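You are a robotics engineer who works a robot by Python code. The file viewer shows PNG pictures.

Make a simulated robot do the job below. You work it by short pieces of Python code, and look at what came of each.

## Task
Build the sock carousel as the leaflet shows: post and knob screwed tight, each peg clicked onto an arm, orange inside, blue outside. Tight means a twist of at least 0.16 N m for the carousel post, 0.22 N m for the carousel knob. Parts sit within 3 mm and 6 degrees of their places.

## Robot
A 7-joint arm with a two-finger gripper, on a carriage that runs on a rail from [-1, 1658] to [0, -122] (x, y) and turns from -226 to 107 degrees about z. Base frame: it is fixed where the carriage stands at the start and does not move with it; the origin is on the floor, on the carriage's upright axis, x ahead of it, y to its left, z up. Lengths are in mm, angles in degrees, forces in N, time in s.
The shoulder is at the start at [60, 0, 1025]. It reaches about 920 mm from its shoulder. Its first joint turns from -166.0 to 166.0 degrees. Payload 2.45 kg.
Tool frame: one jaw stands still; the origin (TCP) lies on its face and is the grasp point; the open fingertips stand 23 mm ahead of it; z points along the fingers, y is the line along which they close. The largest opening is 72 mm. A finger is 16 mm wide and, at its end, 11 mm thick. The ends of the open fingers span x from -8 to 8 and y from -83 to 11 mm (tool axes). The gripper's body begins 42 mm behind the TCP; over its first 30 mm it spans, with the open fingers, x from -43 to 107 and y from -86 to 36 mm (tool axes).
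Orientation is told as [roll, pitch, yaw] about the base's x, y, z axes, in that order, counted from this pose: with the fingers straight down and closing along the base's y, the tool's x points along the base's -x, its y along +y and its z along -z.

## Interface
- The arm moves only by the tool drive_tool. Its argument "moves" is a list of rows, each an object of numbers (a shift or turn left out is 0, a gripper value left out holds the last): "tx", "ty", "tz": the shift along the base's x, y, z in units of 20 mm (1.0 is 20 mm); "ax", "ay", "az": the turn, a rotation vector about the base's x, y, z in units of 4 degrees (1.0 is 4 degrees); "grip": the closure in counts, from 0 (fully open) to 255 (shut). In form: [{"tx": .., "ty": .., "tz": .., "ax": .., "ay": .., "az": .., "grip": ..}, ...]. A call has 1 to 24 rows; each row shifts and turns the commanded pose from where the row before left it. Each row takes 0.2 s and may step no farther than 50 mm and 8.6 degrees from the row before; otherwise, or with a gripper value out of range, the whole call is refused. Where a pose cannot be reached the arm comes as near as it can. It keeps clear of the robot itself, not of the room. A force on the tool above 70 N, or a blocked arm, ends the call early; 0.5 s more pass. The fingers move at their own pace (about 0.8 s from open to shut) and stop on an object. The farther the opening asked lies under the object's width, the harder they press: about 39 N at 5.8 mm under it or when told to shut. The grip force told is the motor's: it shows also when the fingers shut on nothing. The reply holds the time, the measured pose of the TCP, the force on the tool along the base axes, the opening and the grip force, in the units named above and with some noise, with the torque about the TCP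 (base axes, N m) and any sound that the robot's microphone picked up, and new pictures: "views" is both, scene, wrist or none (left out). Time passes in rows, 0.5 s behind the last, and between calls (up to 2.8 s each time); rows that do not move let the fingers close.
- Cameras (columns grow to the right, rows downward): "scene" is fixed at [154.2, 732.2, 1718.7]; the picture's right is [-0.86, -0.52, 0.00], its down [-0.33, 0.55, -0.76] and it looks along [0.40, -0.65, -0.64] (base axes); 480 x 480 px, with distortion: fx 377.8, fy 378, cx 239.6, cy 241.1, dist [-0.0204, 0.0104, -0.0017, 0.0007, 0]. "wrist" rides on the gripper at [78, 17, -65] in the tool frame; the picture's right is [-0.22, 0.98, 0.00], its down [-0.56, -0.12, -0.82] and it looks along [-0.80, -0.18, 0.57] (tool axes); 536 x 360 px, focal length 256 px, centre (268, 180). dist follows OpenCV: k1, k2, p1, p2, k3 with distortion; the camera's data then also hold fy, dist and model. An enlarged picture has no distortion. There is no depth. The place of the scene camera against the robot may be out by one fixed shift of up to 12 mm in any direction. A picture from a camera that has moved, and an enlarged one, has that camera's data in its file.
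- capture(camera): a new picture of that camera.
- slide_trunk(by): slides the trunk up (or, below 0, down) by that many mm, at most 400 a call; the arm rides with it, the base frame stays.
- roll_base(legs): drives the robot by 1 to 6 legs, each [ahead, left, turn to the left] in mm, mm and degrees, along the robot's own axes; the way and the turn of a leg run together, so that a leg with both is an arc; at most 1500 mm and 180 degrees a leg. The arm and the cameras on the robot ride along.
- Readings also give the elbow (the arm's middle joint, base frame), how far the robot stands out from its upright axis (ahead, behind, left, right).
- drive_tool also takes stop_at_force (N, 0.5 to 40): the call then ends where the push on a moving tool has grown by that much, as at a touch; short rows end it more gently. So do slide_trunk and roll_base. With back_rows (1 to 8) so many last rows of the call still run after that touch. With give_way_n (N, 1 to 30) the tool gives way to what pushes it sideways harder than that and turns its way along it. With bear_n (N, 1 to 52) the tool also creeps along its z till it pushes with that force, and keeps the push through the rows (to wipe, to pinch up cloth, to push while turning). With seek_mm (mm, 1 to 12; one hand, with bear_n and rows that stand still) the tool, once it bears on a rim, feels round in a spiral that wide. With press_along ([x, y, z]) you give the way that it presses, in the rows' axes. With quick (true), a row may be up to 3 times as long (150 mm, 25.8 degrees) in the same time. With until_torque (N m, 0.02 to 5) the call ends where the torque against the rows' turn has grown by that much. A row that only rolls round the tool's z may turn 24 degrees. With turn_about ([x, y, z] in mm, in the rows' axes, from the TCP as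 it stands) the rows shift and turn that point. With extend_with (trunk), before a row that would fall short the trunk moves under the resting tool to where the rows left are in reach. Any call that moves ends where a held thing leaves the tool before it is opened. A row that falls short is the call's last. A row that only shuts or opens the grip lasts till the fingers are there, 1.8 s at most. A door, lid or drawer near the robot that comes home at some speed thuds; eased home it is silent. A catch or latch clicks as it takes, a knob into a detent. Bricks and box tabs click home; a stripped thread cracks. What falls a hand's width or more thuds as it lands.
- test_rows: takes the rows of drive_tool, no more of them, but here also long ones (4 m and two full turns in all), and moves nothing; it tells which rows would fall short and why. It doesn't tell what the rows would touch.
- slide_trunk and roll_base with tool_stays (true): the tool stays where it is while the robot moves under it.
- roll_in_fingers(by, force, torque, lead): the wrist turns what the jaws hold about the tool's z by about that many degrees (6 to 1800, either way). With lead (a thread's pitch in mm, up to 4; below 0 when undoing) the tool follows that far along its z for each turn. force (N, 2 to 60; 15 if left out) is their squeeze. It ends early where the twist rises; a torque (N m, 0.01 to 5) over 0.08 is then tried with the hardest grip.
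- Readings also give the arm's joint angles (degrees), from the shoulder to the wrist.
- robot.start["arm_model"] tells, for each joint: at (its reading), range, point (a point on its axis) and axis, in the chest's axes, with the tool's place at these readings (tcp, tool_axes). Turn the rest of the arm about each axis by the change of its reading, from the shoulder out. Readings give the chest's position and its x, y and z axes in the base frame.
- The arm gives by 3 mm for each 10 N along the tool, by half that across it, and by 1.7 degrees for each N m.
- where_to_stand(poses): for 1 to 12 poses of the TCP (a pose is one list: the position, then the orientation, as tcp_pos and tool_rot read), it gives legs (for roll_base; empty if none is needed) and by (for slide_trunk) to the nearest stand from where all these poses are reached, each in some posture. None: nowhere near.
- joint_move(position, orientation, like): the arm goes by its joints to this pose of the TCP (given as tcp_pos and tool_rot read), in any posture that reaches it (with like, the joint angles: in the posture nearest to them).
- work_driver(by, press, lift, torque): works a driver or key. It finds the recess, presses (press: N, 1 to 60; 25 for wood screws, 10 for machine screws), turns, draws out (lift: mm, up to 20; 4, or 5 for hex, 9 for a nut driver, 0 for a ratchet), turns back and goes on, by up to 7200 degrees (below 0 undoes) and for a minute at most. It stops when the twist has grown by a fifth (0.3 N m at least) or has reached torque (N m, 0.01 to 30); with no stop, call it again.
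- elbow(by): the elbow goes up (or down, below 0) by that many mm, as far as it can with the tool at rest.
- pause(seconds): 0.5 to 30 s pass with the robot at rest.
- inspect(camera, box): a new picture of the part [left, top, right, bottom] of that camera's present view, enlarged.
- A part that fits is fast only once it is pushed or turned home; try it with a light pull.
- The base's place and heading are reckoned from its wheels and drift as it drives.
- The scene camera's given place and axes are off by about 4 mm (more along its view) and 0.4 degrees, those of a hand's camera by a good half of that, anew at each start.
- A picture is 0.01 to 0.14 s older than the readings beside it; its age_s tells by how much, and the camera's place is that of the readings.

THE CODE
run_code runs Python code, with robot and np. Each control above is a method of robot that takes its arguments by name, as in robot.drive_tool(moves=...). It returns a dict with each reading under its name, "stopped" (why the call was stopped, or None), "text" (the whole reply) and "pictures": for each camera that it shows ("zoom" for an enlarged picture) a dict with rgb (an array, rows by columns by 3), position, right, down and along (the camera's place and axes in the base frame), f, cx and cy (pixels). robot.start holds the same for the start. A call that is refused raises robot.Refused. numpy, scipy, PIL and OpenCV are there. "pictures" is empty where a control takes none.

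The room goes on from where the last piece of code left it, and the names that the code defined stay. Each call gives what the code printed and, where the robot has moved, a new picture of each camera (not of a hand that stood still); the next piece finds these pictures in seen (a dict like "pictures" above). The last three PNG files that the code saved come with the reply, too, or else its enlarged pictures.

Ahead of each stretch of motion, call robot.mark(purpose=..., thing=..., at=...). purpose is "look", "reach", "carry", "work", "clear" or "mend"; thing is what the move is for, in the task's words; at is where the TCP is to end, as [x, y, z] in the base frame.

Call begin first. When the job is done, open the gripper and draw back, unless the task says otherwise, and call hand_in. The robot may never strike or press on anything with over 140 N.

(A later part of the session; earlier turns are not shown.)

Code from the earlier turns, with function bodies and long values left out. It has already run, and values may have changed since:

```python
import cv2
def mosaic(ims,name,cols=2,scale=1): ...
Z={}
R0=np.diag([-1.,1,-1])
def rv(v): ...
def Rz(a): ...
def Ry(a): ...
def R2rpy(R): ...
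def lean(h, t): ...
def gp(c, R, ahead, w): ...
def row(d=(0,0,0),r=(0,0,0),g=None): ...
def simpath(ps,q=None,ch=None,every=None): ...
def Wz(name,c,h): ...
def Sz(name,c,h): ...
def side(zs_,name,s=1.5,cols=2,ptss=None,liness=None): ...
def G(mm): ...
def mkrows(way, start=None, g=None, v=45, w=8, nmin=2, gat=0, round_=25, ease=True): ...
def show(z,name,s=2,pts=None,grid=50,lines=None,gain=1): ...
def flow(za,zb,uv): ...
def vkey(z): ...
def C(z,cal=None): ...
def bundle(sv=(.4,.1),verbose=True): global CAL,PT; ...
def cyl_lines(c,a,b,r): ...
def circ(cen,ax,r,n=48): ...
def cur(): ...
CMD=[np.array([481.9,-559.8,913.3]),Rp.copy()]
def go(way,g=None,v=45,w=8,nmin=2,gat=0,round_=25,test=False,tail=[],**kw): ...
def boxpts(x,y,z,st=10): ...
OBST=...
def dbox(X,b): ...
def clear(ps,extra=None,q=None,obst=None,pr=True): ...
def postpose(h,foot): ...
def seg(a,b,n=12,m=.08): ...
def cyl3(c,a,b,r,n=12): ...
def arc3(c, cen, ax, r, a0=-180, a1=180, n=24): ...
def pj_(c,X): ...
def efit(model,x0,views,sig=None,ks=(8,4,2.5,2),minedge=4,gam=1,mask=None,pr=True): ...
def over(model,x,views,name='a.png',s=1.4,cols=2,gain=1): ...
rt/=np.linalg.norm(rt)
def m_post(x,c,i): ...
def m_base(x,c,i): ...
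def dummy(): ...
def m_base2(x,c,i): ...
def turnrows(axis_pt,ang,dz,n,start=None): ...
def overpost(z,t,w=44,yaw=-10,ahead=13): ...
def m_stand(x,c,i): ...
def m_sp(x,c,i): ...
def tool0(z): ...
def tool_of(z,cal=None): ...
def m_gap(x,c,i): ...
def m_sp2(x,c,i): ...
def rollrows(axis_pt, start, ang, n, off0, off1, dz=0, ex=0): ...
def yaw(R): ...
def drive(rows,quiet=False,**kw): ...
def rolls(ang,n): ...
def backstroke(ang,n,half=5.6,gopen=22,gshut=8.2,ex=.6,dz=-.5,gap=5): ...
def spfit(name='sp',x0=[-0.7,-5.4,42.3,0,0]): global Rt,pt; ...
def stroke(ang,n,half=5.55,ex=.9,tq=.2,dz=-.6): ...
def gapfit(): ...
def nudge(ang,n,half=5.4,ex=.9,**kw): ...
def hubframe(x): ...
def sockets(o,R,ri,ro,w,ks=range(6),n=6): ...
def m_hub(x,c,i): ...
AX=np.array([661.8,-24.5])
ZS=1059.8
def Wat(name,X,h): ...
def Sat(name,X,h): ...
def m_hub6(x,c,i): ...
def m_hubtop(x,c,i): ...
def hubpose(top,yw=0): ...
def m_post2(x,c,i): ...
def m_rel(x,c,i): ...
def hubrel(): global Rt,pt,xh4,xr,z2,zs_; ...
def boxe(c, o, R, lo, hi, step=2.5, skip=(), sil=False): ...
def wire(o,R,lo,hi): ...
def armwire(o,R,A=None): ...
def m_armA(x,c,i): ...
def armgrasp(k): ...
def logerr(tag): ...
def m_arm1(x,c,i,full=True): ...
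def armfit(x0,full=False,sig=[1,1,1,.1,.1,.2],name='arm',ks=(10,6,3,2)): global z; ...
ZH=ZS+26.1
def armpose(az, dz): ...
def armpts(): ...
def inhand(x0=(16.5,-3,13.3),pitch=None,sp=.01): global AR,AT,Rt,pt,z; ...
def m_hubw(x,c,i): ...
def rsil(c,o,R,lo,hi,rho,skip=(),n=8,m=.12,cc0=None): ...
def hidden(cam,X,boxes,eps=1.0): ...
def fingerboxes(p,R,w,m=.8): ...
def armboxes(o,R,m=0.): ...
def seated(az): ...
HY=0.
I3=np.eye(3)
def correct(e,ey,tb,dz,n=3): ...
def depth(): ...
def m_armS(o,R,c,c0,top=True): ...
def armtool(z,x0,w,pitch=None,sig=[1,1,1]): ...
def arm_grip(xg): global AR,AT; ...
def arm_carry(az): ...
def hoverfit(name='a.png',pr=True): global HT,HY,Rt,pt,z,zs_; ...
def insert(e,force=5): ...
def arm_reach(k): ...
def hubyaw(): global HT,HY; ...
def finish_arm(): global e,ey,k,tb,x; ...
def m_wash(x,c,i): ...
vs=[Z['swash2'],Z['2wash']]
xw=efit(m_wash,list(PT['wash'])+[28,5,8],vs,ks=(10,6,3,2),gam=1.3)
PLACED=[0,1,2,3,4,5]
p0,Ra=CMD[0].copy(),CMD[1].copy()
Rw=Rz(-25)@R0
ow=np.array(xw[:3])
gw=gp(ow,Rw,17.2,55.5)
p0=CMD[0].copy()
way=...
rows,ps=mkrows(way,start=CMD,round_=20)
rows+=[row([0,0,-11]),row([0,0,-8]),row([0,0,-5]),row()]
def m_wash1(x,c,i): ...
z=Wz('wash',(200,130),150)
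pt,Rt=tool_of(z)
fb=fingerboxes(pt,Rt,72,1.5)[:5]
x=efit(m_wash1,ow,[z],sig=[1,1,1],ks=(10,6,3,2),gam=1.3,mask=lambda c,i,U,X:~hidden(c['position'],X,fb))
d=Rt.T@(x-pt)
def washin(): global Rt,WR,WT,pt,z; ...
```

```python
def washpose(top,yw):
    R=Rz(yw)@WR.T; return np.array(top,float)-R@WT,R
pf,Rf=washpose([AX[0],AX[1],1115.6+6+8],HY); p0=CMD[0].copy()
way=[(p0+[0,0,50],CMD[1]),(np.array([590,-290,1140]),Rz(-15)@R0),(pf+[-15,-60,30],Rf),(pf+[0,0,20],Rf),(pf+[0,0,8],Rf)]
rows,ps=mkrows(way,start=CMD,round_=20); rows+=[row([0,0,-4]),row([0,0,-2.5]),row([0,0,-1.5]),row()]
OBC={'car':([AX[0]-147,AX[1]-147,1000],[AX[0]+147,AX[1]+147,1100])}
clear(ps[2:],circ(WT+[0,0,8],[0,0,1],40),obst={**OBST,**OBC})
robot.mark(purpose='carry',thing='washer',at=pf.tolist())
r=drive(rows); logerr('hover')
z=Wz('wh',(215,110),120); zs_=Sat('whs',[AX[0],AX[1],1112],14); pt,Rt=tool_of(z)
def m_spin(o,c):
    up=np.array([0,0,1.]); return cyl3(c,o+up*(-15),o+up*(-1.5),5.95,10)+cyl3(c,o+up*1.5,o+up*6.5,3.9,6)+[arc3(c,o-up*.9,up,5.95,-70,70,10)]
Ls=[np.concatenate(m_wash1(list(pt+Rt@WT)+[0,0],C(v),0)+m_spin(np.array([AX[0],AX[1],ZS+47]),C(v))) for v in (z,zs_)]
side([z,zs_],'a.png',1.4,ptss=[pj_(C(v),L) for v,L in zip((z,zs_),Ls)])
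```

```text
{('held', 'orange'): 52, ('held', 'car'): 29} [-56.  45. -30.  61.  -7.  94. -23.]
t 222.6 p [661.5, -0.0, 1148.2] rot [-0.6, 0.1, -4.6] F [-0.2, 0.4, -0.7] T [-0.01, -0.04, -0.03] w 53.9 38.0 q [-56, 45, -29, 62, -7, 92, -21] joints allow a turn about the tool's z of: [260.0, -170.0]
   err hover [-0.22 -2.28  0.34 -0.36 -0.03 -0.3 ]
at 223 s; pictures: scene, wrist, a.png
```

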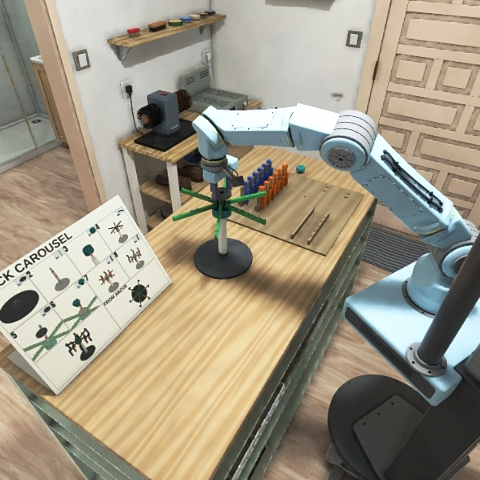

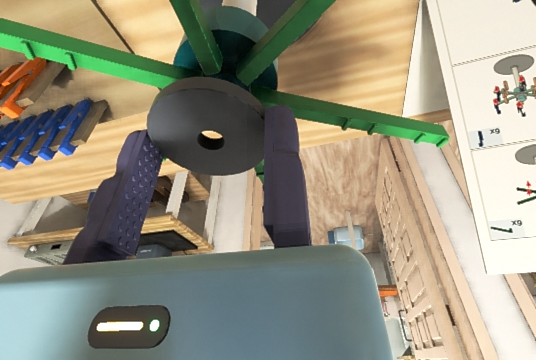

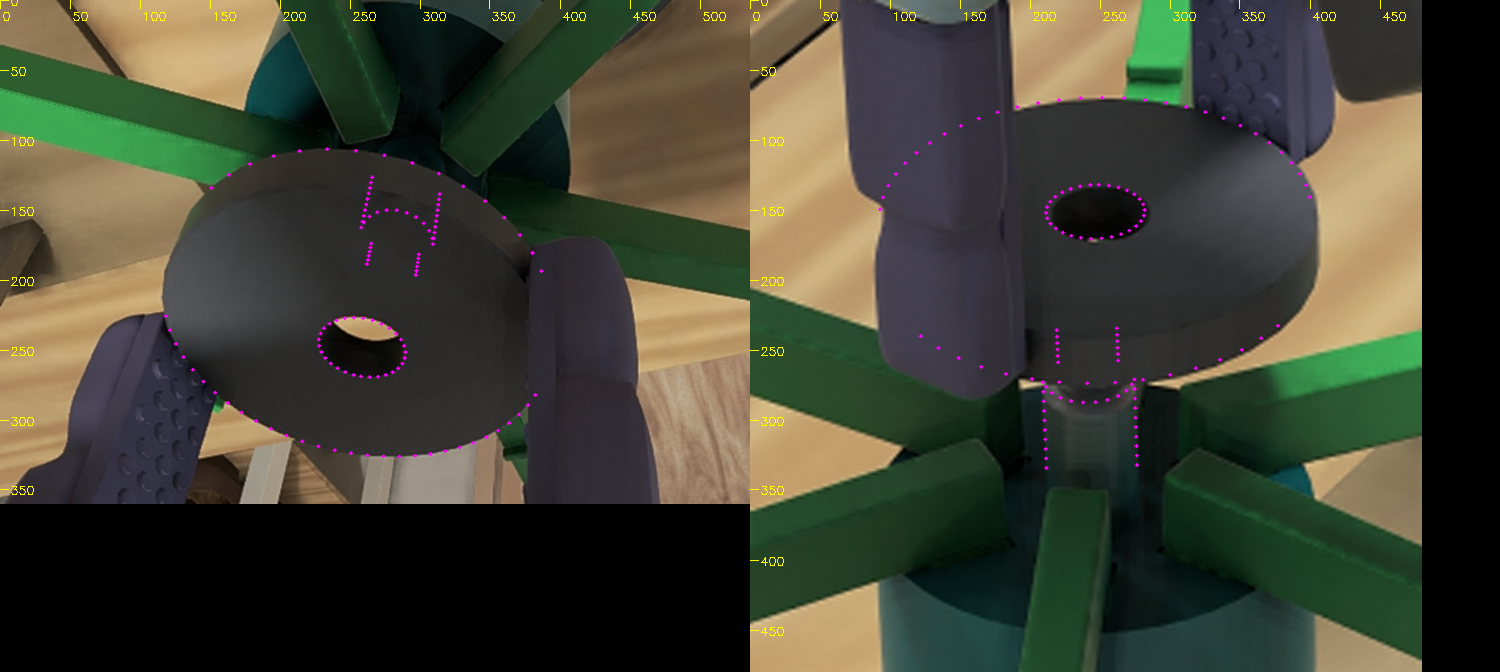

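```python
def washrel(pr=True):
    global z,zs_,pt,Rt
    z=Wz('wh',(215,100),140); zs_=Sat('whs',[AX[0],AX[1],1102],18); pt,Rt=tool_of(z); ow=pt+Rt@WT; up=np.array([0,0,1.]); oh=np.array([AX[0],AX[1],ZH])
    fb=fingerboxes(pt,Rt,54,1.5); ab=sum([armboxes(*seated(HY+60*k),m=2.5) for k in PLACED],[]); wb=[(ow,Rz(a),[-27,-12,-9],[27,12,1]) for a in (0,45,90,135)]; MK={};NP={}
    def m(x,c,i):
        sh=(rt*x[3]+up*x[4])*i; o=oh+x[:3]+sh
        L=[arc3(c,o,up,29,-180,180,72),arc3(c,o-up*26.1,up,29,-80,80,30)]+cyl3(c,o-up*2,o-up*24,29,10)+cyl3(c,o-up*60,o-up*120,13,10); NP[i]=sum(len(l) for l in L)
        return L+(m_wash1(list(ow+sh)+[0,0],c,0) if i else [])
    def mask(c,i,U,X):
        H=hidden(c['position'],X,fb[:None if i else 5]); H[:NP[i]]|=hidden(c['position'],X[:NP[i]],ab+wb); MK[i]=~H; return ~H
    x=efit(m,[0]*5,[z,zs_],sig=[1,1,.7,1,1],ks=(10,6,3,2),gam=1.6,mask=mask,minedge=3,pr=pr)
    mosaic([show(v,None,1.,pts=pj_(C(v),np.concatenate(m(x,C(v),i))[MK[i]]),gain=1.4,grid=0) for i,v in enumerate((z,zs_))],'a.png')
    e=ow-(oh+x[:3]); print('washer top - hub top',e); return e
e=washrel()
d=np.array([-e[0],-e[1]*.8,-(e[2]-(1115.6+8-4-ZH))])
r=drive([row(d*[.5,.5,.2]),row(d*[.4,.4,.3]),row(d*[.1,.1,.3]),row(d*[0,0,.2]),row()]); e=washrel()
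```

```text
fit [ 0.72 -0.18 -0.    0.55 -0.3 ] n 118 / 360 med 0.2 in 0.94
washer top - hub top [-1.08 -2.21 44.21]
t 223.9 p [662.7, 4.9, 1137.6] rot [-0.7, 0.0, -4.6] F [0.5, 0.6, -0.5] T [0.02, 0.01, -0.01] w 53.9 38.2 q [-57, 46, -31, 63, -5, 91, -21] joints allow a turn about the tool's z of: [260.0, -170.0]
fit [-0.16  0.76  0.33  0.37  0.3 ] n 126 / 360 med 0.23 in 0.97
washer top - hub top [ 0.21  0.75 33.38]
at 224 s; pictures: scene, wrist, a.png
```

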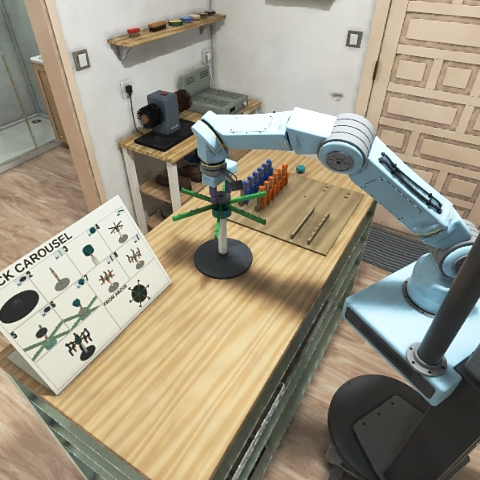

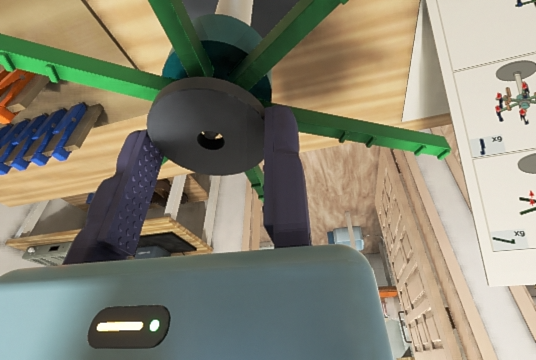

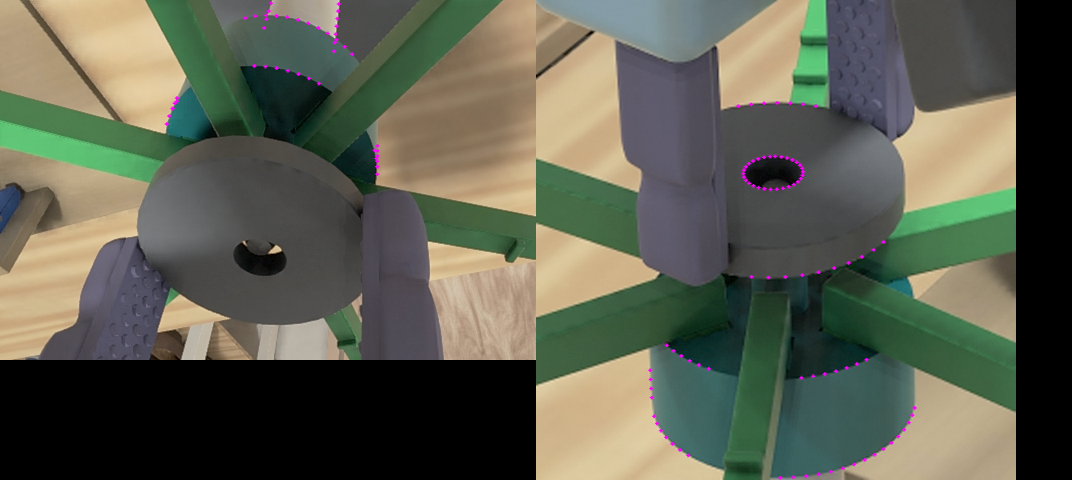

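```python
rows=[row([-.2,-.55,-1],[.3,0,0]),row([0,0,-1.5]),row([0,0,-1.5]),row([0,0,-2]),row([0,0,-2.5]),row([0,0,-2]),row([0,0,-1.5]),row([0,0,-1.5]),row([0,0,-1.5]),row([0,0,-1]),row([0,0,-1])]
r=drive(rows,stop_at_force=6); e=washrel()
```

```text
t 226.9 p [662.6, 3.0, 1125.8] rot [-0.5, -0.2, -4.1] F [1.0, 0.1, 1.7] T [-0.01, -0.02, 0.0] w 53.9 38.8 q [-56, 46, -30, 65, -4, 88, -21] joints allow a turn about the tool's z of: [260.0, -170.0] | stopped in row 11: the force on the tool changed by as much as was asked; the commanded pose now lies on the row's line, as far along as the tool got
fit [0.28 1.17 0.11 1.05 0.58] n 118 / 360 med 0.22 in 0.98
washer top - hub top [ 0.12 -0.68 20.35]
at 227 s; pictures: scene, wrist, a.png
```

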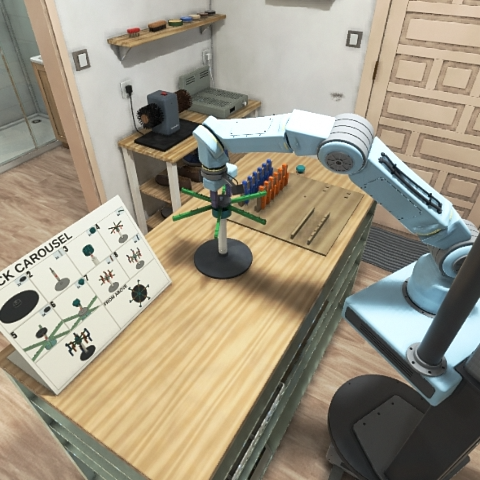

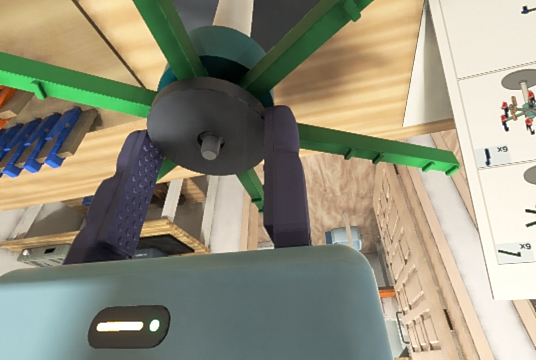

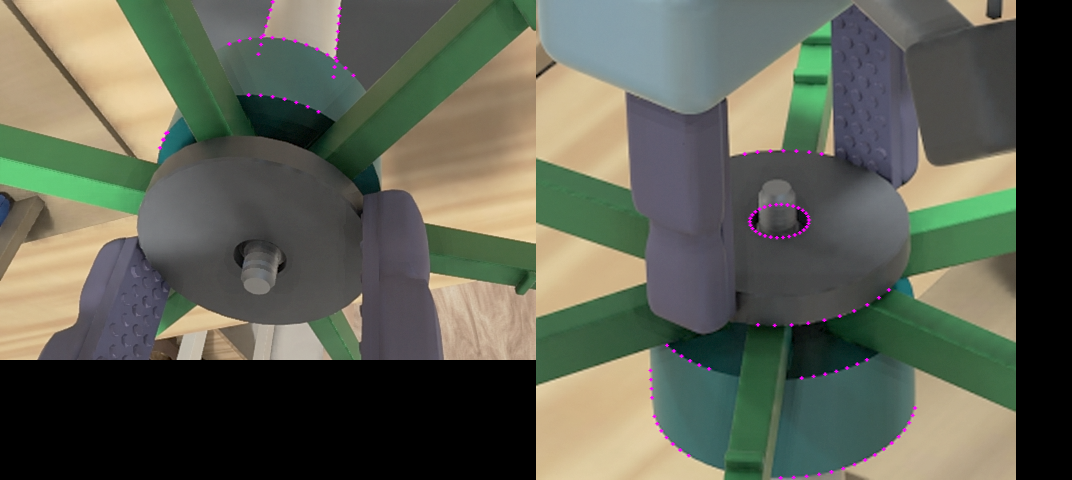

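```python
a=Sat('sknob',PT['knob']-[0,0,8],7); b=Z['1post']; c=C(Z['knob6']); print(pj_(c,PT['knob'][None]))
b=dict(b); crop=cv2.resize(b['rgb'][285:355,240:320],None,fx=6,fy=6,interpolation=cv2.INTER_CUBIC)
u,v=pj_(c,PT['knob'][None])[0].astype(int); crop2=cv2.resize(Z['knob6']['rgb'][max(0,v-50):v+30,max(0,u-50):u+50],None,fx=5,fy=5,interpolation=cv2.INTER_CUBIC)
w_=Wz('wsp',(212,146),36)
mosaic([show(a,None,1.2),crop,crop2,show(w_,None,1.1,gain=1.5)],'a.png')
```

```text
[[223.93 263.87]]
at 227 s; pictures: a.png
```

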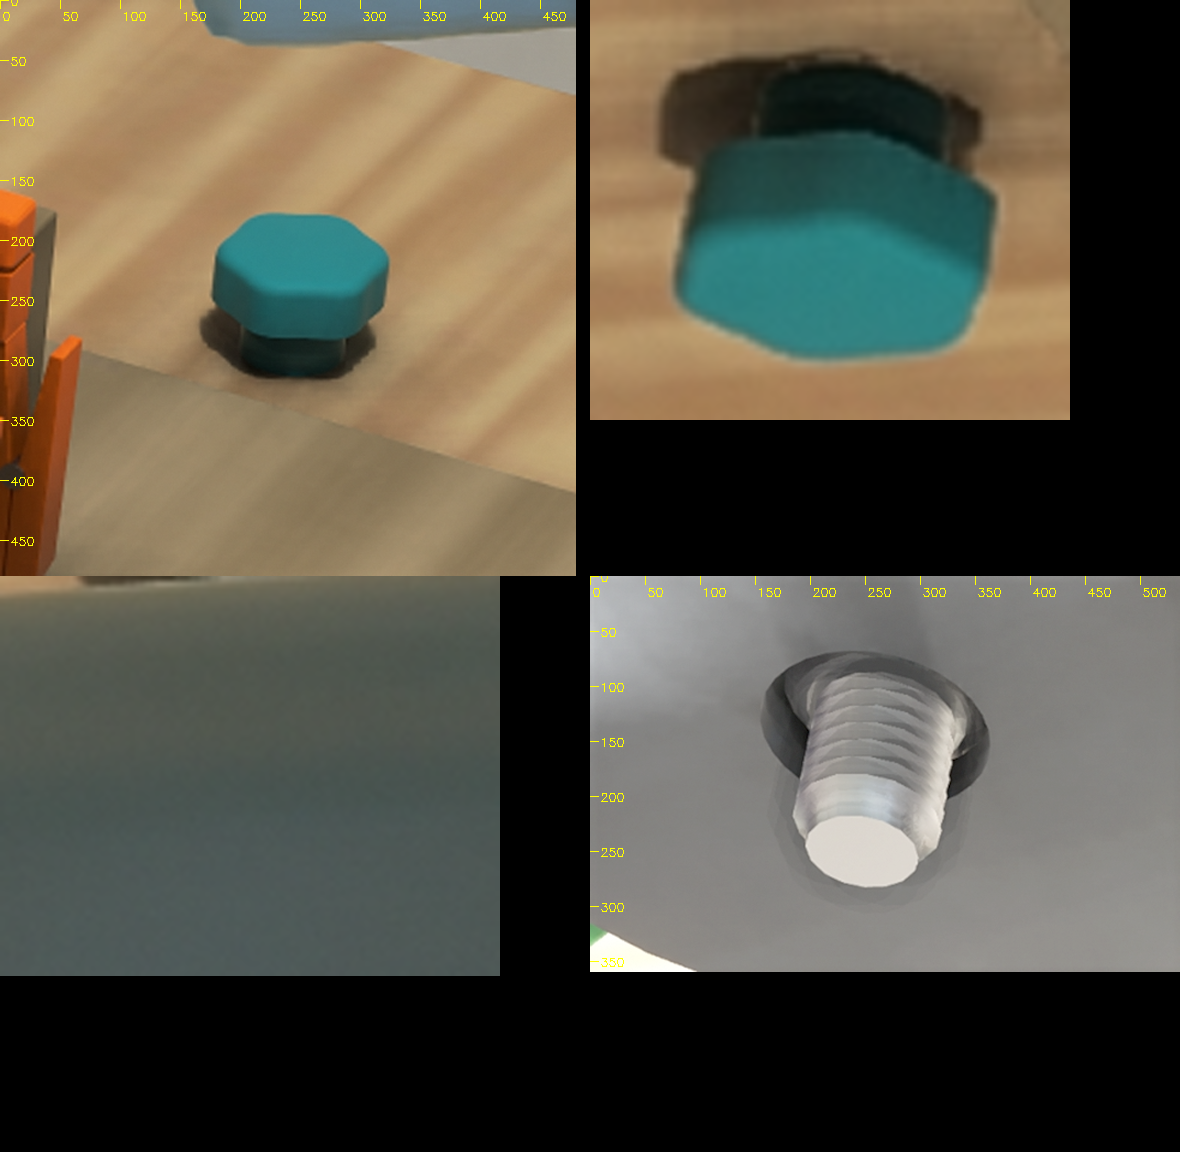

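```python
def lobe(c,o,R,r0,a,a0,a1,n):
    v=R.T@(c['position']-o); t=np.arctan2(v[1],v[0])+np.radians(np.linspace(a0,a1,n)); rr=r0+a*np.cos(6*t)
    return o+np.c_[rr*np.cos(t),rr*np.sin(t),0*t]@R.T
def m_knob(x,c,i):
    o=np.array(x[:3])+(np.array(x[9:12]) if i==1 and len(x)>9 else 0); R=Rz(x[3]); up=R[:,2]
    return [lobe(c,o-up*.4,R,x[4]-.4,x[5],100,260,30),lobe(c,o-up*x[6],R,x[4]-.2,x[5],-75,75,30),lobe(c,o-up*.5,R,x[4]-.5,x[5],-70,70,30),arc3(c,o-up*x[8],up,x[7],-60,60,10)]
vs=[Z['sknob'],Z['1post']]
xk=efit(m_knob,list(PT['knob'])+[30,17.5,1,12,11,23.5,0,0,0],vs,sig=[2,2,1,20,2,1,2,2,1,1,1,1],ks=(6,4,2),gam=1.3)
mosaic([show(vs[0],None,1.3,pts=pj_(C(vs[0]),np.concatenate(m_knob(xk,C(vs[0]),0))))[150:480,130:480],show(vs[1],None,4,pts=pj_(C(vs[1]),np.concatenate(m_knob(xk,C(vs[1]),1))))[1120:1440,950:1300]],'a.png')
```

```text
fit [ 673.36 -658.25  904.77   27.97   19.29    0.88   11.54   16.15   23.37    0.12    0.08    1.54] n 194 / 200 med 0.33 in 0.88
at 227 s; pictures: a.png
```

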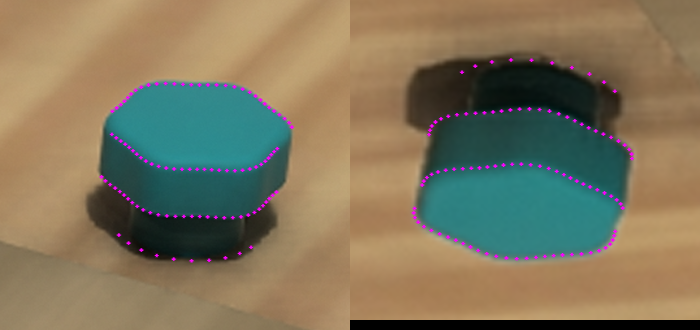

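```python
KT=np.array([673.4,-658.2,904.4]); Rk=lean(-32,32); gk=gp(KT-[0,0,6],Rk,15,36.4)
p0,Ra=CMD[0].copy(),CMD[1].copy(); st=[p0+Ra[:,1]*4+[0,0,36],Ra]
pre=gk+Rk[:,1]*7-Rk[:,2]*45
def leanyaw(yw,h,t): return Rz(h)@Ry(-t)@Rz(yw-h)@R0
way=[(np.array([630,-130,1165]),Rz(-45)@R0),(np.array([590,-330,1130]),leanyaw(-115,-32,10)),(np.array([600,-540,1060]),leanyaw(-185,-32,25)),(pre-Rk[:,2]*40,Rk),(pre,Rk)]
rows,ps=mkrows(way,start=st,round_=25,w=13); print(len(rows))
q=simpath(ps,every=3); clear(ps+[(gk,Rk)],obst={**OBST,**OBC}); q=simpath([(gk,Rk)],q)
KB=Rk.T@(KT-[0,0,24]-gk)
def knobpose(h,bot): R=lean(h,32); return np.array(bot,float)-R@KB,R
pf,Rf=knobpose(85,[AX[0],AX[1],1122])
way2=[(gk+[-10,8,50],Rk),(np.array([600,-480,1080]),lean(0,32)),(np.array([620,-220,1190]),lean(50,32)),(pf+[0,0,30],Rf),(pf,Rf)]
r2,ps2=mkrows(way2,start=[gk,Rk],round_=25,w=8); print(len(r2)); clear(ps2,q=q,obst={**OBST,**OBC}); q=simpath(ps2,q,every=4)
turn=[knobpose(h,[AX[0],AX[1],1111]) for h in np.linspace(85,-35,13)]; clear(turn,q=q,obst=OBC); q=simpath(turn,q,every=3)
```

```text
20
   0 [-56.  44. -32.  64.  -6.  93. -18.] 0.0 0.0 maxstep 5
   3 [-53.  40. -43.  77.   2.  87.   4.] 0.0 0.0 maxstep 8
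   6 [-51.  40. -55.  87.  14.  77.  26.] 0.0 0.0 maxstep 8
   9 [-44.  46. -63.  90.  28.  72.  46.] 0.0 0.0 maxstep 7
   12 [-33.  55. -66.  87.  47.  70.  65.] 0.0 0.0 maxstep 7
   15 [-21.  66. -68.  77.  64.  69.  89.] 0.0 0.0 maxstep 9
   18 [ -9.  78. -68.  60.  76.  65. 110.] 0.0 0.0 maxstep 8
   19 [ -8.  80. -68.  56.  76.  64. 112.] 0.0 0.0 maxstep 4
{('body', 'table'): 39, ('body', 'mat'): 35, ('body', 'orange'): 41} [ -4.  86. -69.  45.  77.  62. 120.]
   0 [ -4.  86. -69.  45.  77.  62. 120.] 0.0 0.0 maxstep 11
19
{('body', 'mat'): 58, ('body', 'orange'): 30} [-49.  47. -39.  68.  29.  99.  42.]
   0 [ -6.  84. -69.  48.  76.  63. 118.] 0.0 0.0 maxstep 4
   4 [-21.  63. -64.  81.  70.  73.  81.] 0.0 0.0 maxstep 12
   8 [-34.  46. -60.  93.  55.  79.  61.] 0.0 0.0 maxstep 7
   12 [-45.  37. -54.  89.  39.  88.  52.] 0.0 0.0 maxstep 4
   16 [-48.  43. -41.  70.  29. 100.  44.] 0.0 0.0 maxstep 7
   18 [-49.  47. -39.  68.  29.  99.  42.] 0.0 0.0 maxstep 4
{('body', 'car'): 53} [-88.  67. -93.  91.  45.  71. 164.]
   0 [-49.  47. -39.  69.  31.  98.  41.] 0.0 0.0 maxstep 1
   3 [-60.  44. -52.  84.  48.  79.  65.] 0.0 0.0 maxstep 8
   6 [-74.  46. -66.  94.  58.  64.  93.] 0.0 0.0 maxstep 10
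   9 [-85.  55. -81.  96.  57.  60. 128.] 0.0 0.0 maxstep 12
   12 [-88.  67. -93.  91.  45.  71. 164.] 0.0 0.0 maxstep 12
at 227 s; pictures: none, as the robot has not moved
```

```python
robot.mark(purpose='clear',thing='washer',at=st[0].tolist())
r=drive([row(g=0),row(Ra[:,1]*4+[0,0,1]),row([0,0,11]),row([0,0,24])],quiet=True)
rows,ps=mkrows(way,start=CMD,round_=25,w=13); rows[8]['grip']=G(54)
t=robot.test_rows(moves=rows)['text']; print(t); assert 'every row' in t
robot.mark(purpose='reach',thing='carousel knob',at=pre.tolist())
r=drive(rows+[row(),row()],quick=True); logerr('pre')
z=Wat('knobw',KT-[0,0,8],110)
def m_knob1(x,c,i): return m_knob(np.r_[x[:4],19.3,.88,11.6,12.5,24],c,0)[:3]
x=efit(m_knob1,list(KT)+[28],[z],sig=[2,2,1,5],ks=(12,8,4,2),gam=1.3)
s_=Sat('car1',[AX[0],AX[1],1095],48)
mosaic([show(z,None,1.3,pts=pj_(C(z),np.concatenate(m_knob1(x,C(z),0)))),show(s_,None,1.3)],'a.png')
```

```text
every row is in reach
t 232.9 p [636.4, -660.8, 949.8] rot [0.3, 32.1, 147.5] F [-0.3, -1.2, -0.5] T [-0.01, 0.04, -0.01] w 54.2 0.1 q [-8, 80, -66, 56, 75, 63, 114] mean force: [0.27, -0.57, -0.09] | joints allow a turn about the tool's z of: [60.0, -350.0]
   err pre [ 2.46  2.68 -0.22 -0.21  0.12 -0.55]
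fit [ 673.63 -658.01  904.82   28.07] n 89 / 90 med 0.4 in 0.83
at 233 s; pictures: scene, wrist, a.png
```

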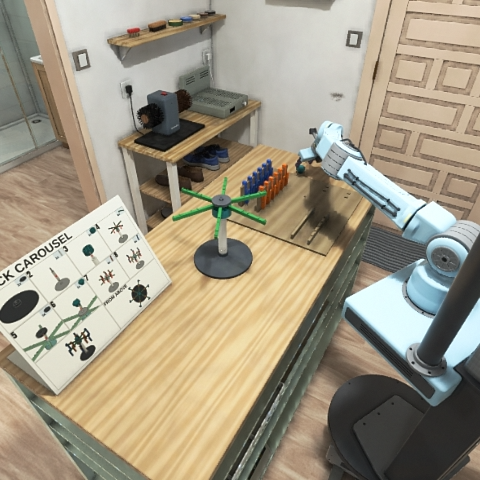

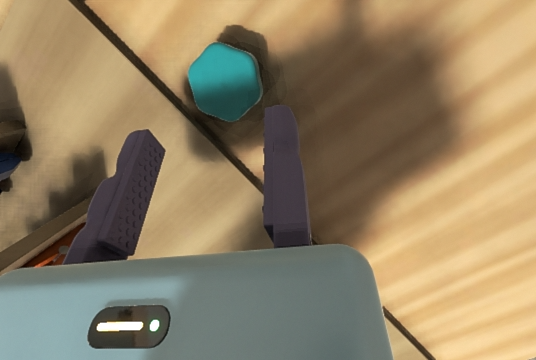

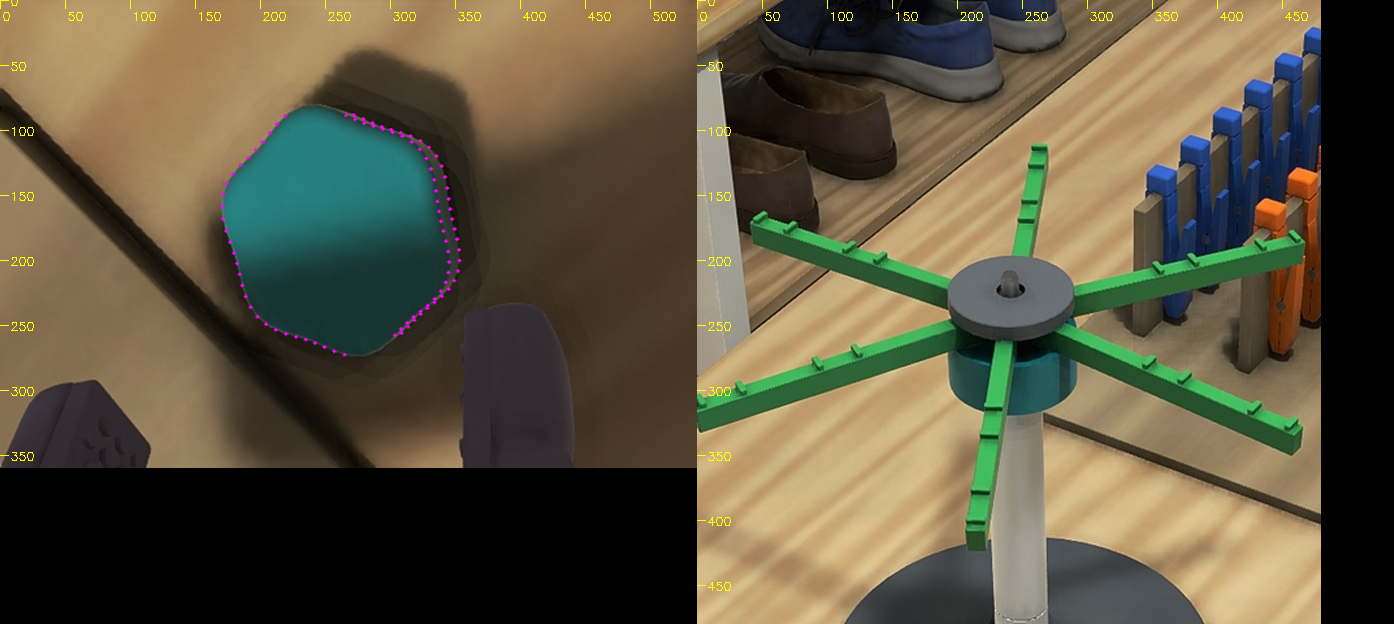

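```python
KT=(KT+x[:3])/2; gk=gp(KT-[0,0,6],Rk,15,36.4)
robot.mark(purpose='reach',thing='carousel knob',at=gk.tolist())
r=go([(gk+Rk[:,1]*6-Rk[:,2]*15-[1,1,0],Rk),(gk+Rk[:,1]*4.5-[1,1,0],Rk)],v=12,round_=0,tail=[row()]); logerr('down')
def m_knobT(x,c,i):
    o=np.array(x[:3]); R=rv([x[4],x[5],0])@Rz(x[3]); up=R[:,2]
    return [lobe(c,o-up*.5,R,18.9,.88,-175,175,72)]
def knobfit(x0,w,sig=[2,2,.7,5,.01,.01]):
    global z,pt,Rt
    z=Wz('knobw',(220,135),100); pt,Rt=tool_of(z); fb=fingerboxes(pt,Rt,w,1.2)[:5]
    x=efit(m_knobT,x0,[z],sig=sig,ks=(14,8,4,2),gam=1.3,mask=lambda c,i,U,X:~hidden(c['position'],X,fb)); over(m_knobT,x,[z],s=1.1,cols=1); return x
x=knobfit(list(KT)+[28,0,0],54); d=Rt.T@(x[:3]-[0,0,6]-pt); print(d)
```

```text
t 234.3 p [655.1, -674.6, 910.1] rot [0.3, 32.1, 147.5] F [0.7, -0.1, -0.3] T [0.0, 0.02, -0.01] w 54.2 0.0 q [-3, 86, -67, 44, 75, 60, 122] joints allow a turn about the tool's z of: [50.0, -340.0]
   rows 6 err [ 0.65 -0.74 -1.52] [-0.19  0.08 -0.64]
   err down [ 0.65 -0.74 -1.52 -0.19  0.08 -0.64]
fit [ 672.51 -659.04  905.82   27.9     0.     -0.  ] n 71 / 72 med 0.44 in 0.89
[  0.43 -23.15  11.95]
at 234 s; pictures: scene, wrist, a.png
```

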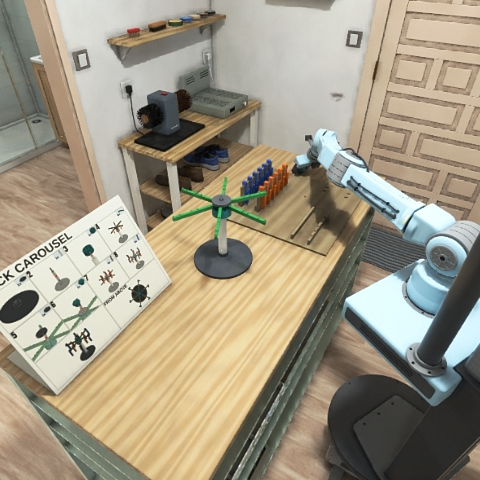

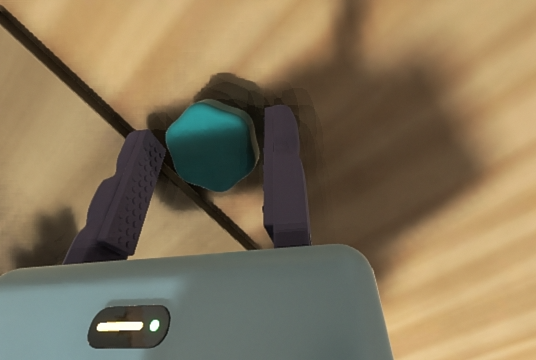

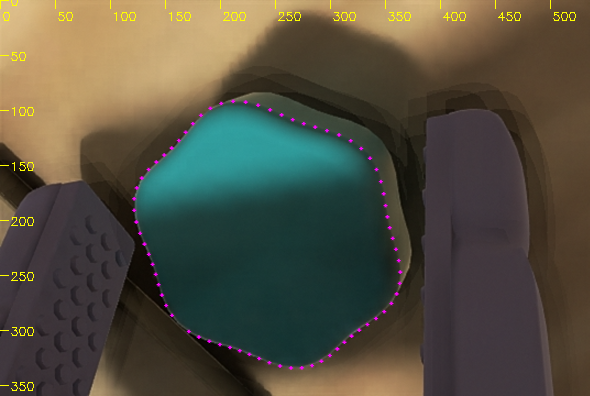

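```python
r=drive([row(Rk@[0.2,-3.2,-.5],[0,0,.4],g=G(44)),row(Rk@[0,-2.0,0]),row(g=255),row()])
x=knobfit(list(KT)+[28,0,0],36,sig=[2,2,.2,5,.01,.01]); KTOP=Rt.T@(x[:3]-pt); KR=Rt.T@Rz(x[3]); print(KTOP,x[2]); ZK0=Z['knobw']
```

```text
t 235.6 p [658.2, -671.4, 910.0] rot [0.2, 32.0, 148.1] F [0.0, 0.7, -0.1] T [-0.03, 0.0, -0.01] w 36.3 39.1 q [-4, 85, -66, 45, 75, 60, 121] mean force: [-0.15, -0.02, 0.5] | joints allow a turn about the tool's z of: [50.0, -340.0]
fit [ 673.08 -659.54  903.28   27.93   -0.     -0.  ] n 45 / 72 med 0.2 in 0.84
[  2.82 -18.41   9.02] 903.2771040281465
at 236 s; pictures: scene, wrist, a.png
```

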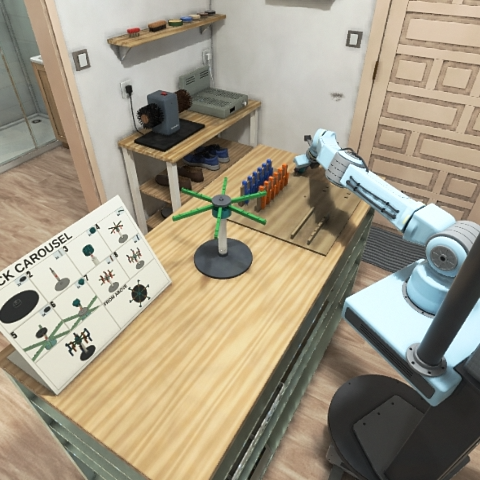

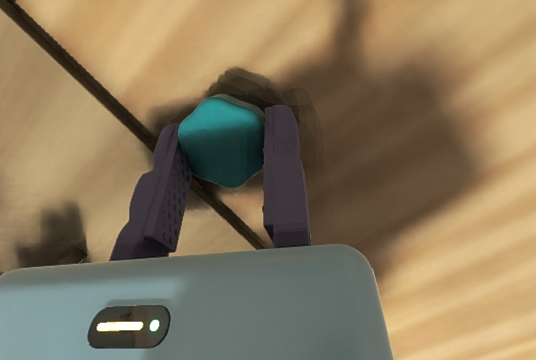

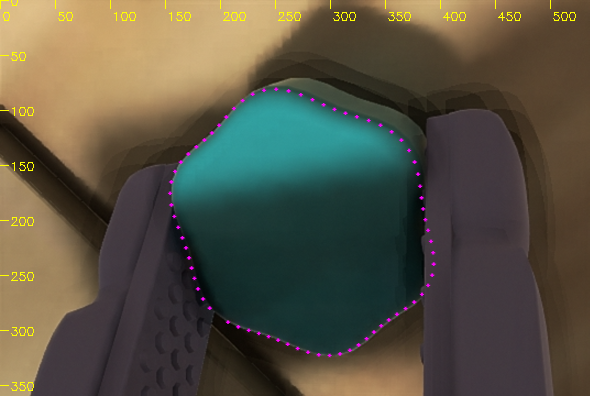

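```python
KTOP=KTOP+Rt.T@np.array([0,0,.6])
def knobpose(h,top): R=Rz(h+32+28)@KR.T; return np.array(top,float)-R@KTOP,R
pf,Rf=knobpose(85,[AX[0],AX[1],1145.8]); print(R2rpy(Rf)); p0=CMD[0].copy()
way2=[(p0+[-6,5,50],CMD[1]),(np.array([600,-480,1090]),lean(0,32)),(np.array([625,-220,1195]),lean(52,32)),(pf+[0,0,32],Rf),(pf+[0,0,8],Rf)]
rows,ps=mkrows(way2,start=CMD,round_=22,w=8.3); rows+=[row([0,0,-4]),row([0,0,-2.5]),row([0,0,-1.5]),row()]; print(len(rows))
kp=np.concatenate([circ(KTOP-KR[:,2]*d_,KR[:,2],20,12) for d_ in (0,24)])
clear(ps[2:],kp,obst={**OBST,**OBC})
t=robot.test_rows(moves=rows[:24])['text']; print(t); assert 'every row' in t
robot.mark(purpose='carry',thing='carousel knob',at=pf.tolist())
r=drive(rows); logerr('hover')
z=Wz('kh',(220,135),140); zs_=Sat('khs',[AX[0],AX[1],1120],14); pt,Rt=tool_of(z); up=np.array([0,0,1.])
def m_kh(c):
    ok=pt+Rt@KTOP; Rk_=Rt@KR; ow=np.array([AX[0],AX[1],ZH+20.2])
    return [lobe(c,ok-up*.5,Rk_,18.9,.88,-175,175,72),arc3(c,ok-up*24,up,12.5,-85,85,16),arc3(c,ow-up*.3,up,27.7,-180,180,60),arc3(c,ow,up,6.3,-180,180,20)]+cyl3(c,ow+up*1,ow+up*7,3.9,6)
side([z,zs_],'a.png',1.3,ptss=[pj_(C(v),np.concatenate(m_kh(C(v)))) for v in (z,zs_)])
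```

```text
[  0.25  31.97 -94.8 ]
23
{('body', 'orange'): 46, ('held', 'orange'): 27, ('held', 'car'): 30} [-47.  46. -36.  67.  28.  98.  44.]
every row is in reach
t 240.3 p [678.5, -33.6, 1149.8] rot [0.5, 32.0, -95.1] F [-0.2, -0.4, 0.2] T [0.01, 0.01, 0.03] w 36.3 38.8 q [-48, 46, -37, 69, 30, 97, 43] joints allow a turn about the tool's z of: [170.0, -270.0]
   err hover [-0.71 -1.11 -2.05 -0.04 -0.24 -0.52]
at 240 s; pictures: scene, wrist, a.png
```

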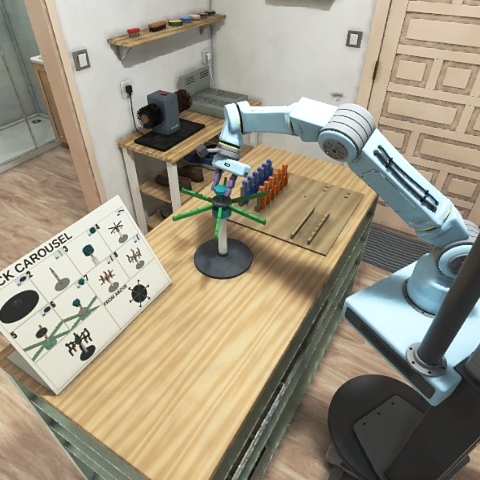

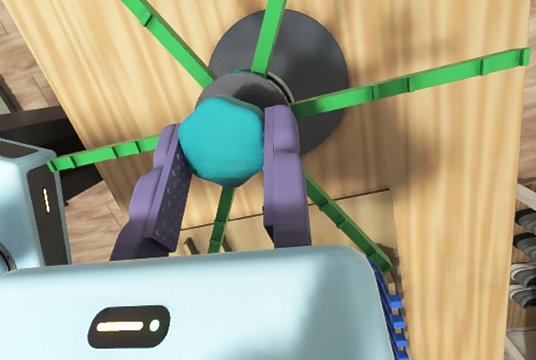

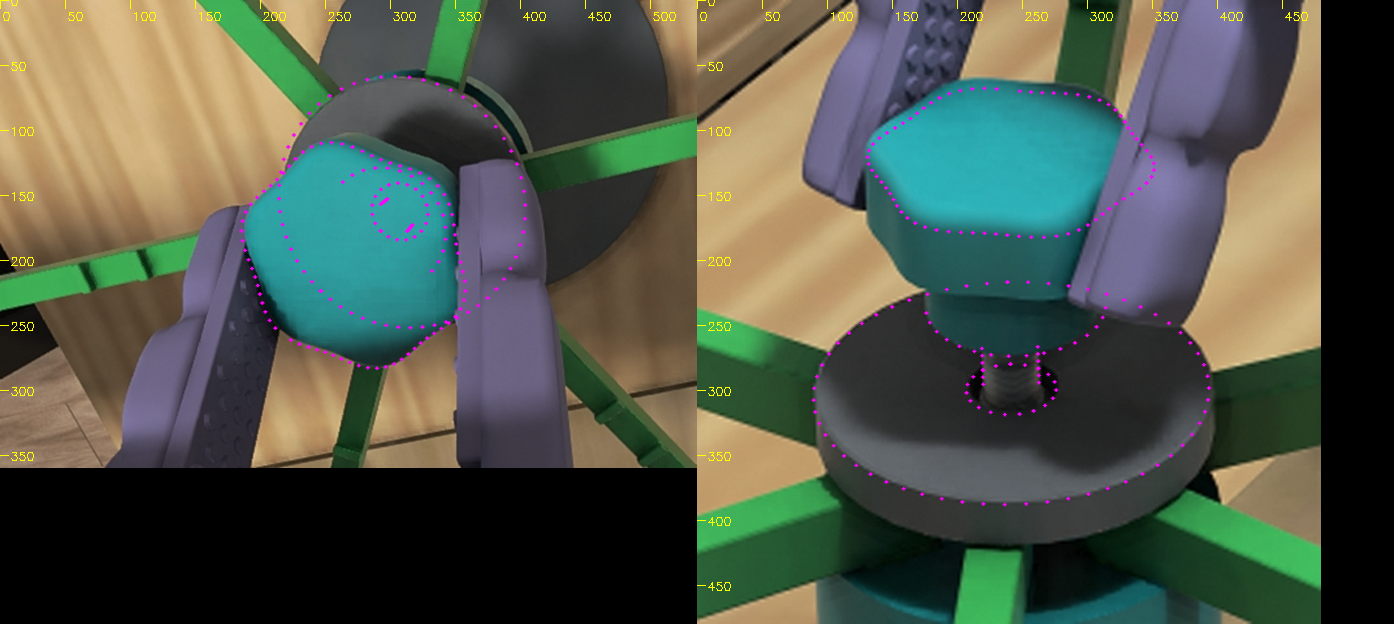

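```python
def knobrel(pr=True):
    global z,zs_,pt,Rt
    z=Wz('kh',(220,135),140); zs_=Sat('khs',[AX[0],AX[1],1120],14); pt,Rt=tool_of(z); ok0=pt+Rt@KTOP; Rk_=Rt@KR; ow0=np.array([AX[0],AX[1],ZH+20.2]); MK={};NP={}
    fb=fingerboxes(pt,Rt,36,1.5); kb=[(ok0,Rk_@Rz(a),[-10.5,-19.5,-13],[10.5,19.5,1]) for a in (0,60,120)]+[(ok0,Rz(a),[-6,-13,-25],[6,13,-12]) for a in (0,45,90,135)]
    def m(x,c,i):
        sh=(rt*x[6]+up*x[7])*i; ow=ow0+x[:3]+sh; ok=ok0+x[3:6]+sh
        L=[arc3(c,ow-up*.3,up,27.8,95,265,50),arc3(c,ow-up*7.8,up,27.8,-85,85,50)]
        if i: L+=cyl3(c,ow+up*1,ow+up*6,3.9,6)+cyl3(c,ow-up*1,ow-up*7,28,5)
        NP[i]=sum(len(l) for l in L)
        L+=[lobe(c,ok-up*.5,Rk_,18.9,.88,95,265,40),lobe(c,ok-up*11.6,Rk_,19.1,.88,-80,80,40)]
        if i: L+=[arc3(c,ok-up*x[8],up,x[9],-80,80,20)]+cyl3(c,ok-up*19,ok-up*23,x[9],5)
        return L
    def mask(c,i,U,X):
        H=hidden(c['position'],X,fb[:None if i else 5]); H[:NP[i]]|=hidden(c['position'],X[:NP[i]],kb); MK[i]=~H; return ~H
    x=efit(m,[0]*8+[24,12.5],[z,zs_],sig=[1,1,.5,.5,.5,1,1,1,.5,.5],ks=(10,6,3,2),gam=1.6,mask=mask,minedge=3,pr=pr)
    mosaic([show(v,None,1.,pts=pj_(C(v),np.concatenate(m(x,C(v),i))[MK[i]]),gain=1.4,grid=0) for i,v in enumerate((z,zs_))],'a.png')
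    e=ok0+x[3:6]-Rk_[:,2]*x[8]-(ow0+x[:3]); print('knob bottom - washer top',e,'tilt',np.degrees(Rk_[:2,2])); return e
e=knobrel()
d=np.array([-e[0]*.75,-e[1]*.75,-max(0,e[2]-11.5)])
r=drive([row(d/3)]*3+[row()]); e=knobrel()
```

```text
fit [ 0.42 -0.48 -0.68  0.7   0.19  0.07  0.47  0.95 25.02 12.31] n 220 / 412 med 0.3 in 0.9
knob bottom - washer top [-0.23 -0.29 13.31] tilt [-0.24  0.04]
t 241.2 p [678.7, -33.5, 1149.5] rot [0.5, 32.0, -95.2] F [-0.5, -0.2, -0.3] T [-0.02, 0.01, 0.02] w 36.3 39.0 q [-48, 46, -37, 69, 30, 97, 43] joints allow a turn about the tool's z of: [170.0, -270.0]
fit [ 0.46 -0.58 -0.79  0.69  0.19  0.05  0.45  0.99 25.01 12.27] n 220 / 412 med 0.26 in 0.89
knob bottom - washer top [-0.12 -0.1  13.07] tilt [-0.22  0.05]
at 241 s; pictures: scene, wrist, a.png
```

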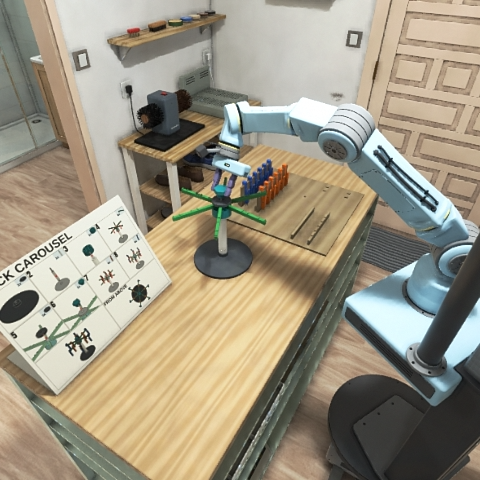

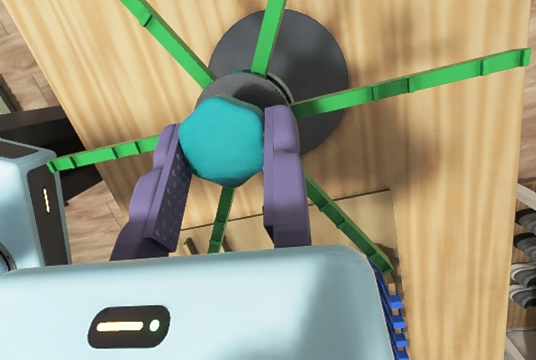

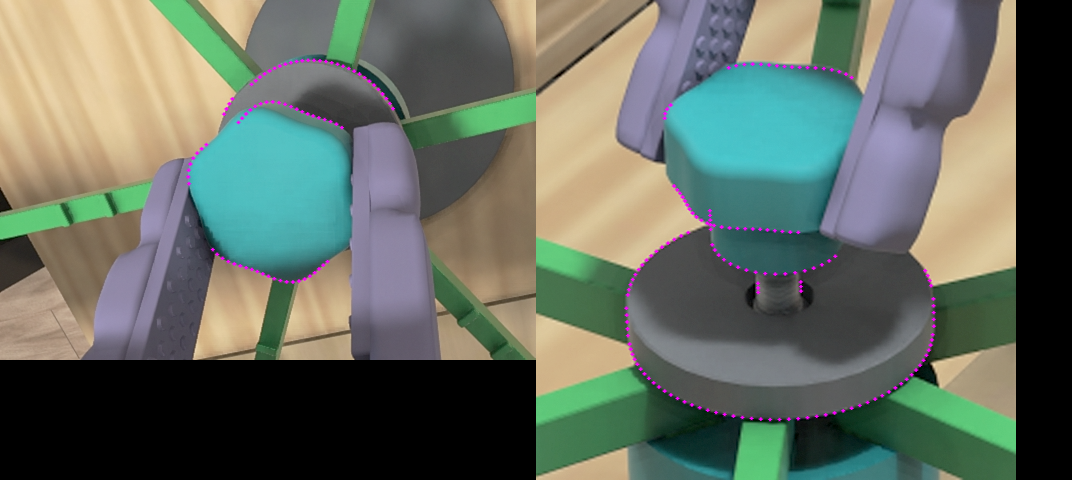

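```python
r=drive([row([.1,.1,-1.5])]+[row([0,0,-1.5])]*3+[row([0,0,-1])]*6,stop_at_force=3.5); e=knobrel()
```

```text
t 243.4 p [679.7, -33.6, 1141.5] rot [0.2, 31.8, -95.4] F [0.4, 1.3, -0.4] T [-0.01, 0.08, -0.03] w 36.3 39.4 q [-48, 47, -37, 70, 30, 96, 43] joints allow a turn about the tool's z of: [170.0, -270.0] | stopped in row 9: the force on the tool changed by as much as was asked; the commanded pose now lies on the row's line, as far along as the tool got
fit [ 0.14 -0.52 -0.39  0.72  0.15  0.03  0.32  0.76 25.15 12.22] n 212 / 412 med 0.3 in 0.89
knob bottom - washer top [0.1  0.05 4.54] tilt [0.01 0.11]
at 243 s; pictures: scene, wrist, a.png
```

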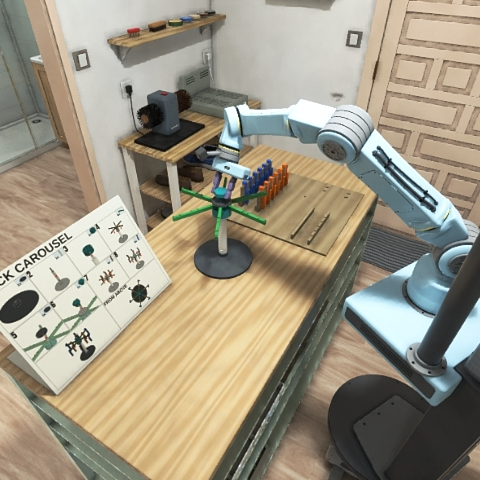

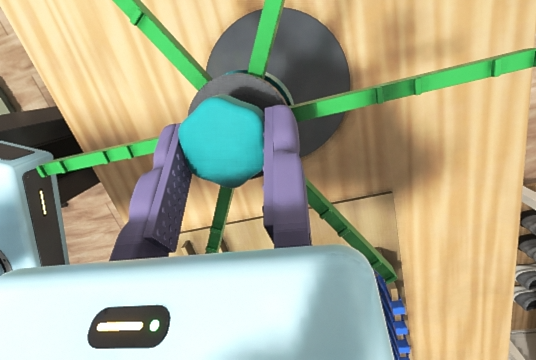

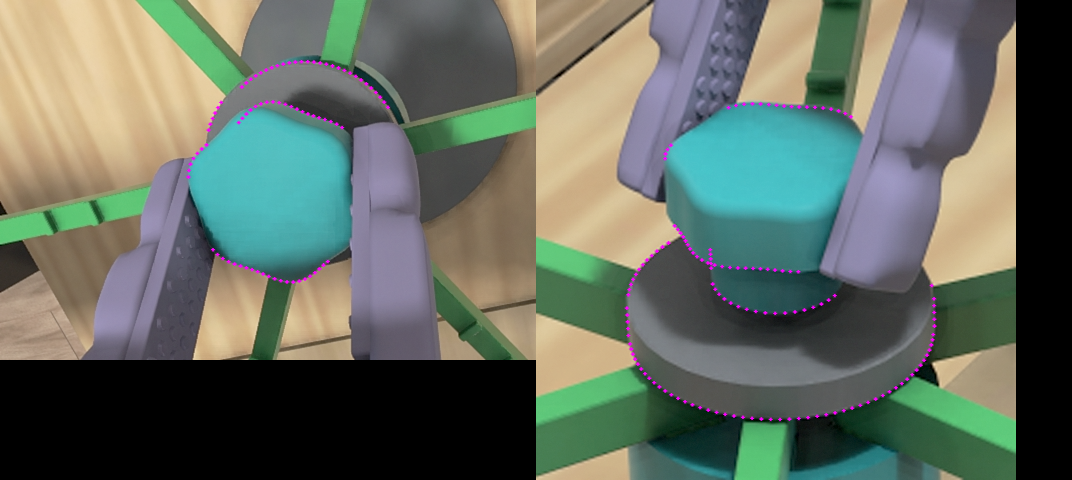

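```python
axp=CMD[0]+CMD[1]@(KTOP+Rt.T@np.array([.5,.1,0]))
rows=[row([0,0,-1.2])]+turnrows(axp,-90,-0.3,17)+[row(),row()]
t=robot.test_rows(moves=rows)['text']; print(t); assert 'every row' in t
robot.mark(purpose='work',thing='carousel knob',at=(axp+Rz(-90)@(CMD[0]-axp)).tolist())
r=drive(rows,stop_at_force=14); e=knobrel()
```

```text
every row is in reach
t 247.6 p [653.3, -40.1, 1141.4] rot [0.4, 32.2, 174.8] F [-2.1, -2.2, -0.9] T [-0.01, 0.01, 0.06] w 36.3 39.3 q [-85, 54, -79, 95, 56, 58, 131] mean force: [-1.67, -2.28, -0.65] | joints allow a turn about the tool's z of: [50.0, -360.0]
fit [ 0.24  0.65 -0.28  0.25 -0.65  0.06  0.71  1.23 25.28 12.07] n 182 / 412 med 0.23 in 0.92
knob bottom - washer top [0.09 0.59 4.42] tilt [-0.17  0.13]
at 248 s; pictures: scene, wrist, a.png
```

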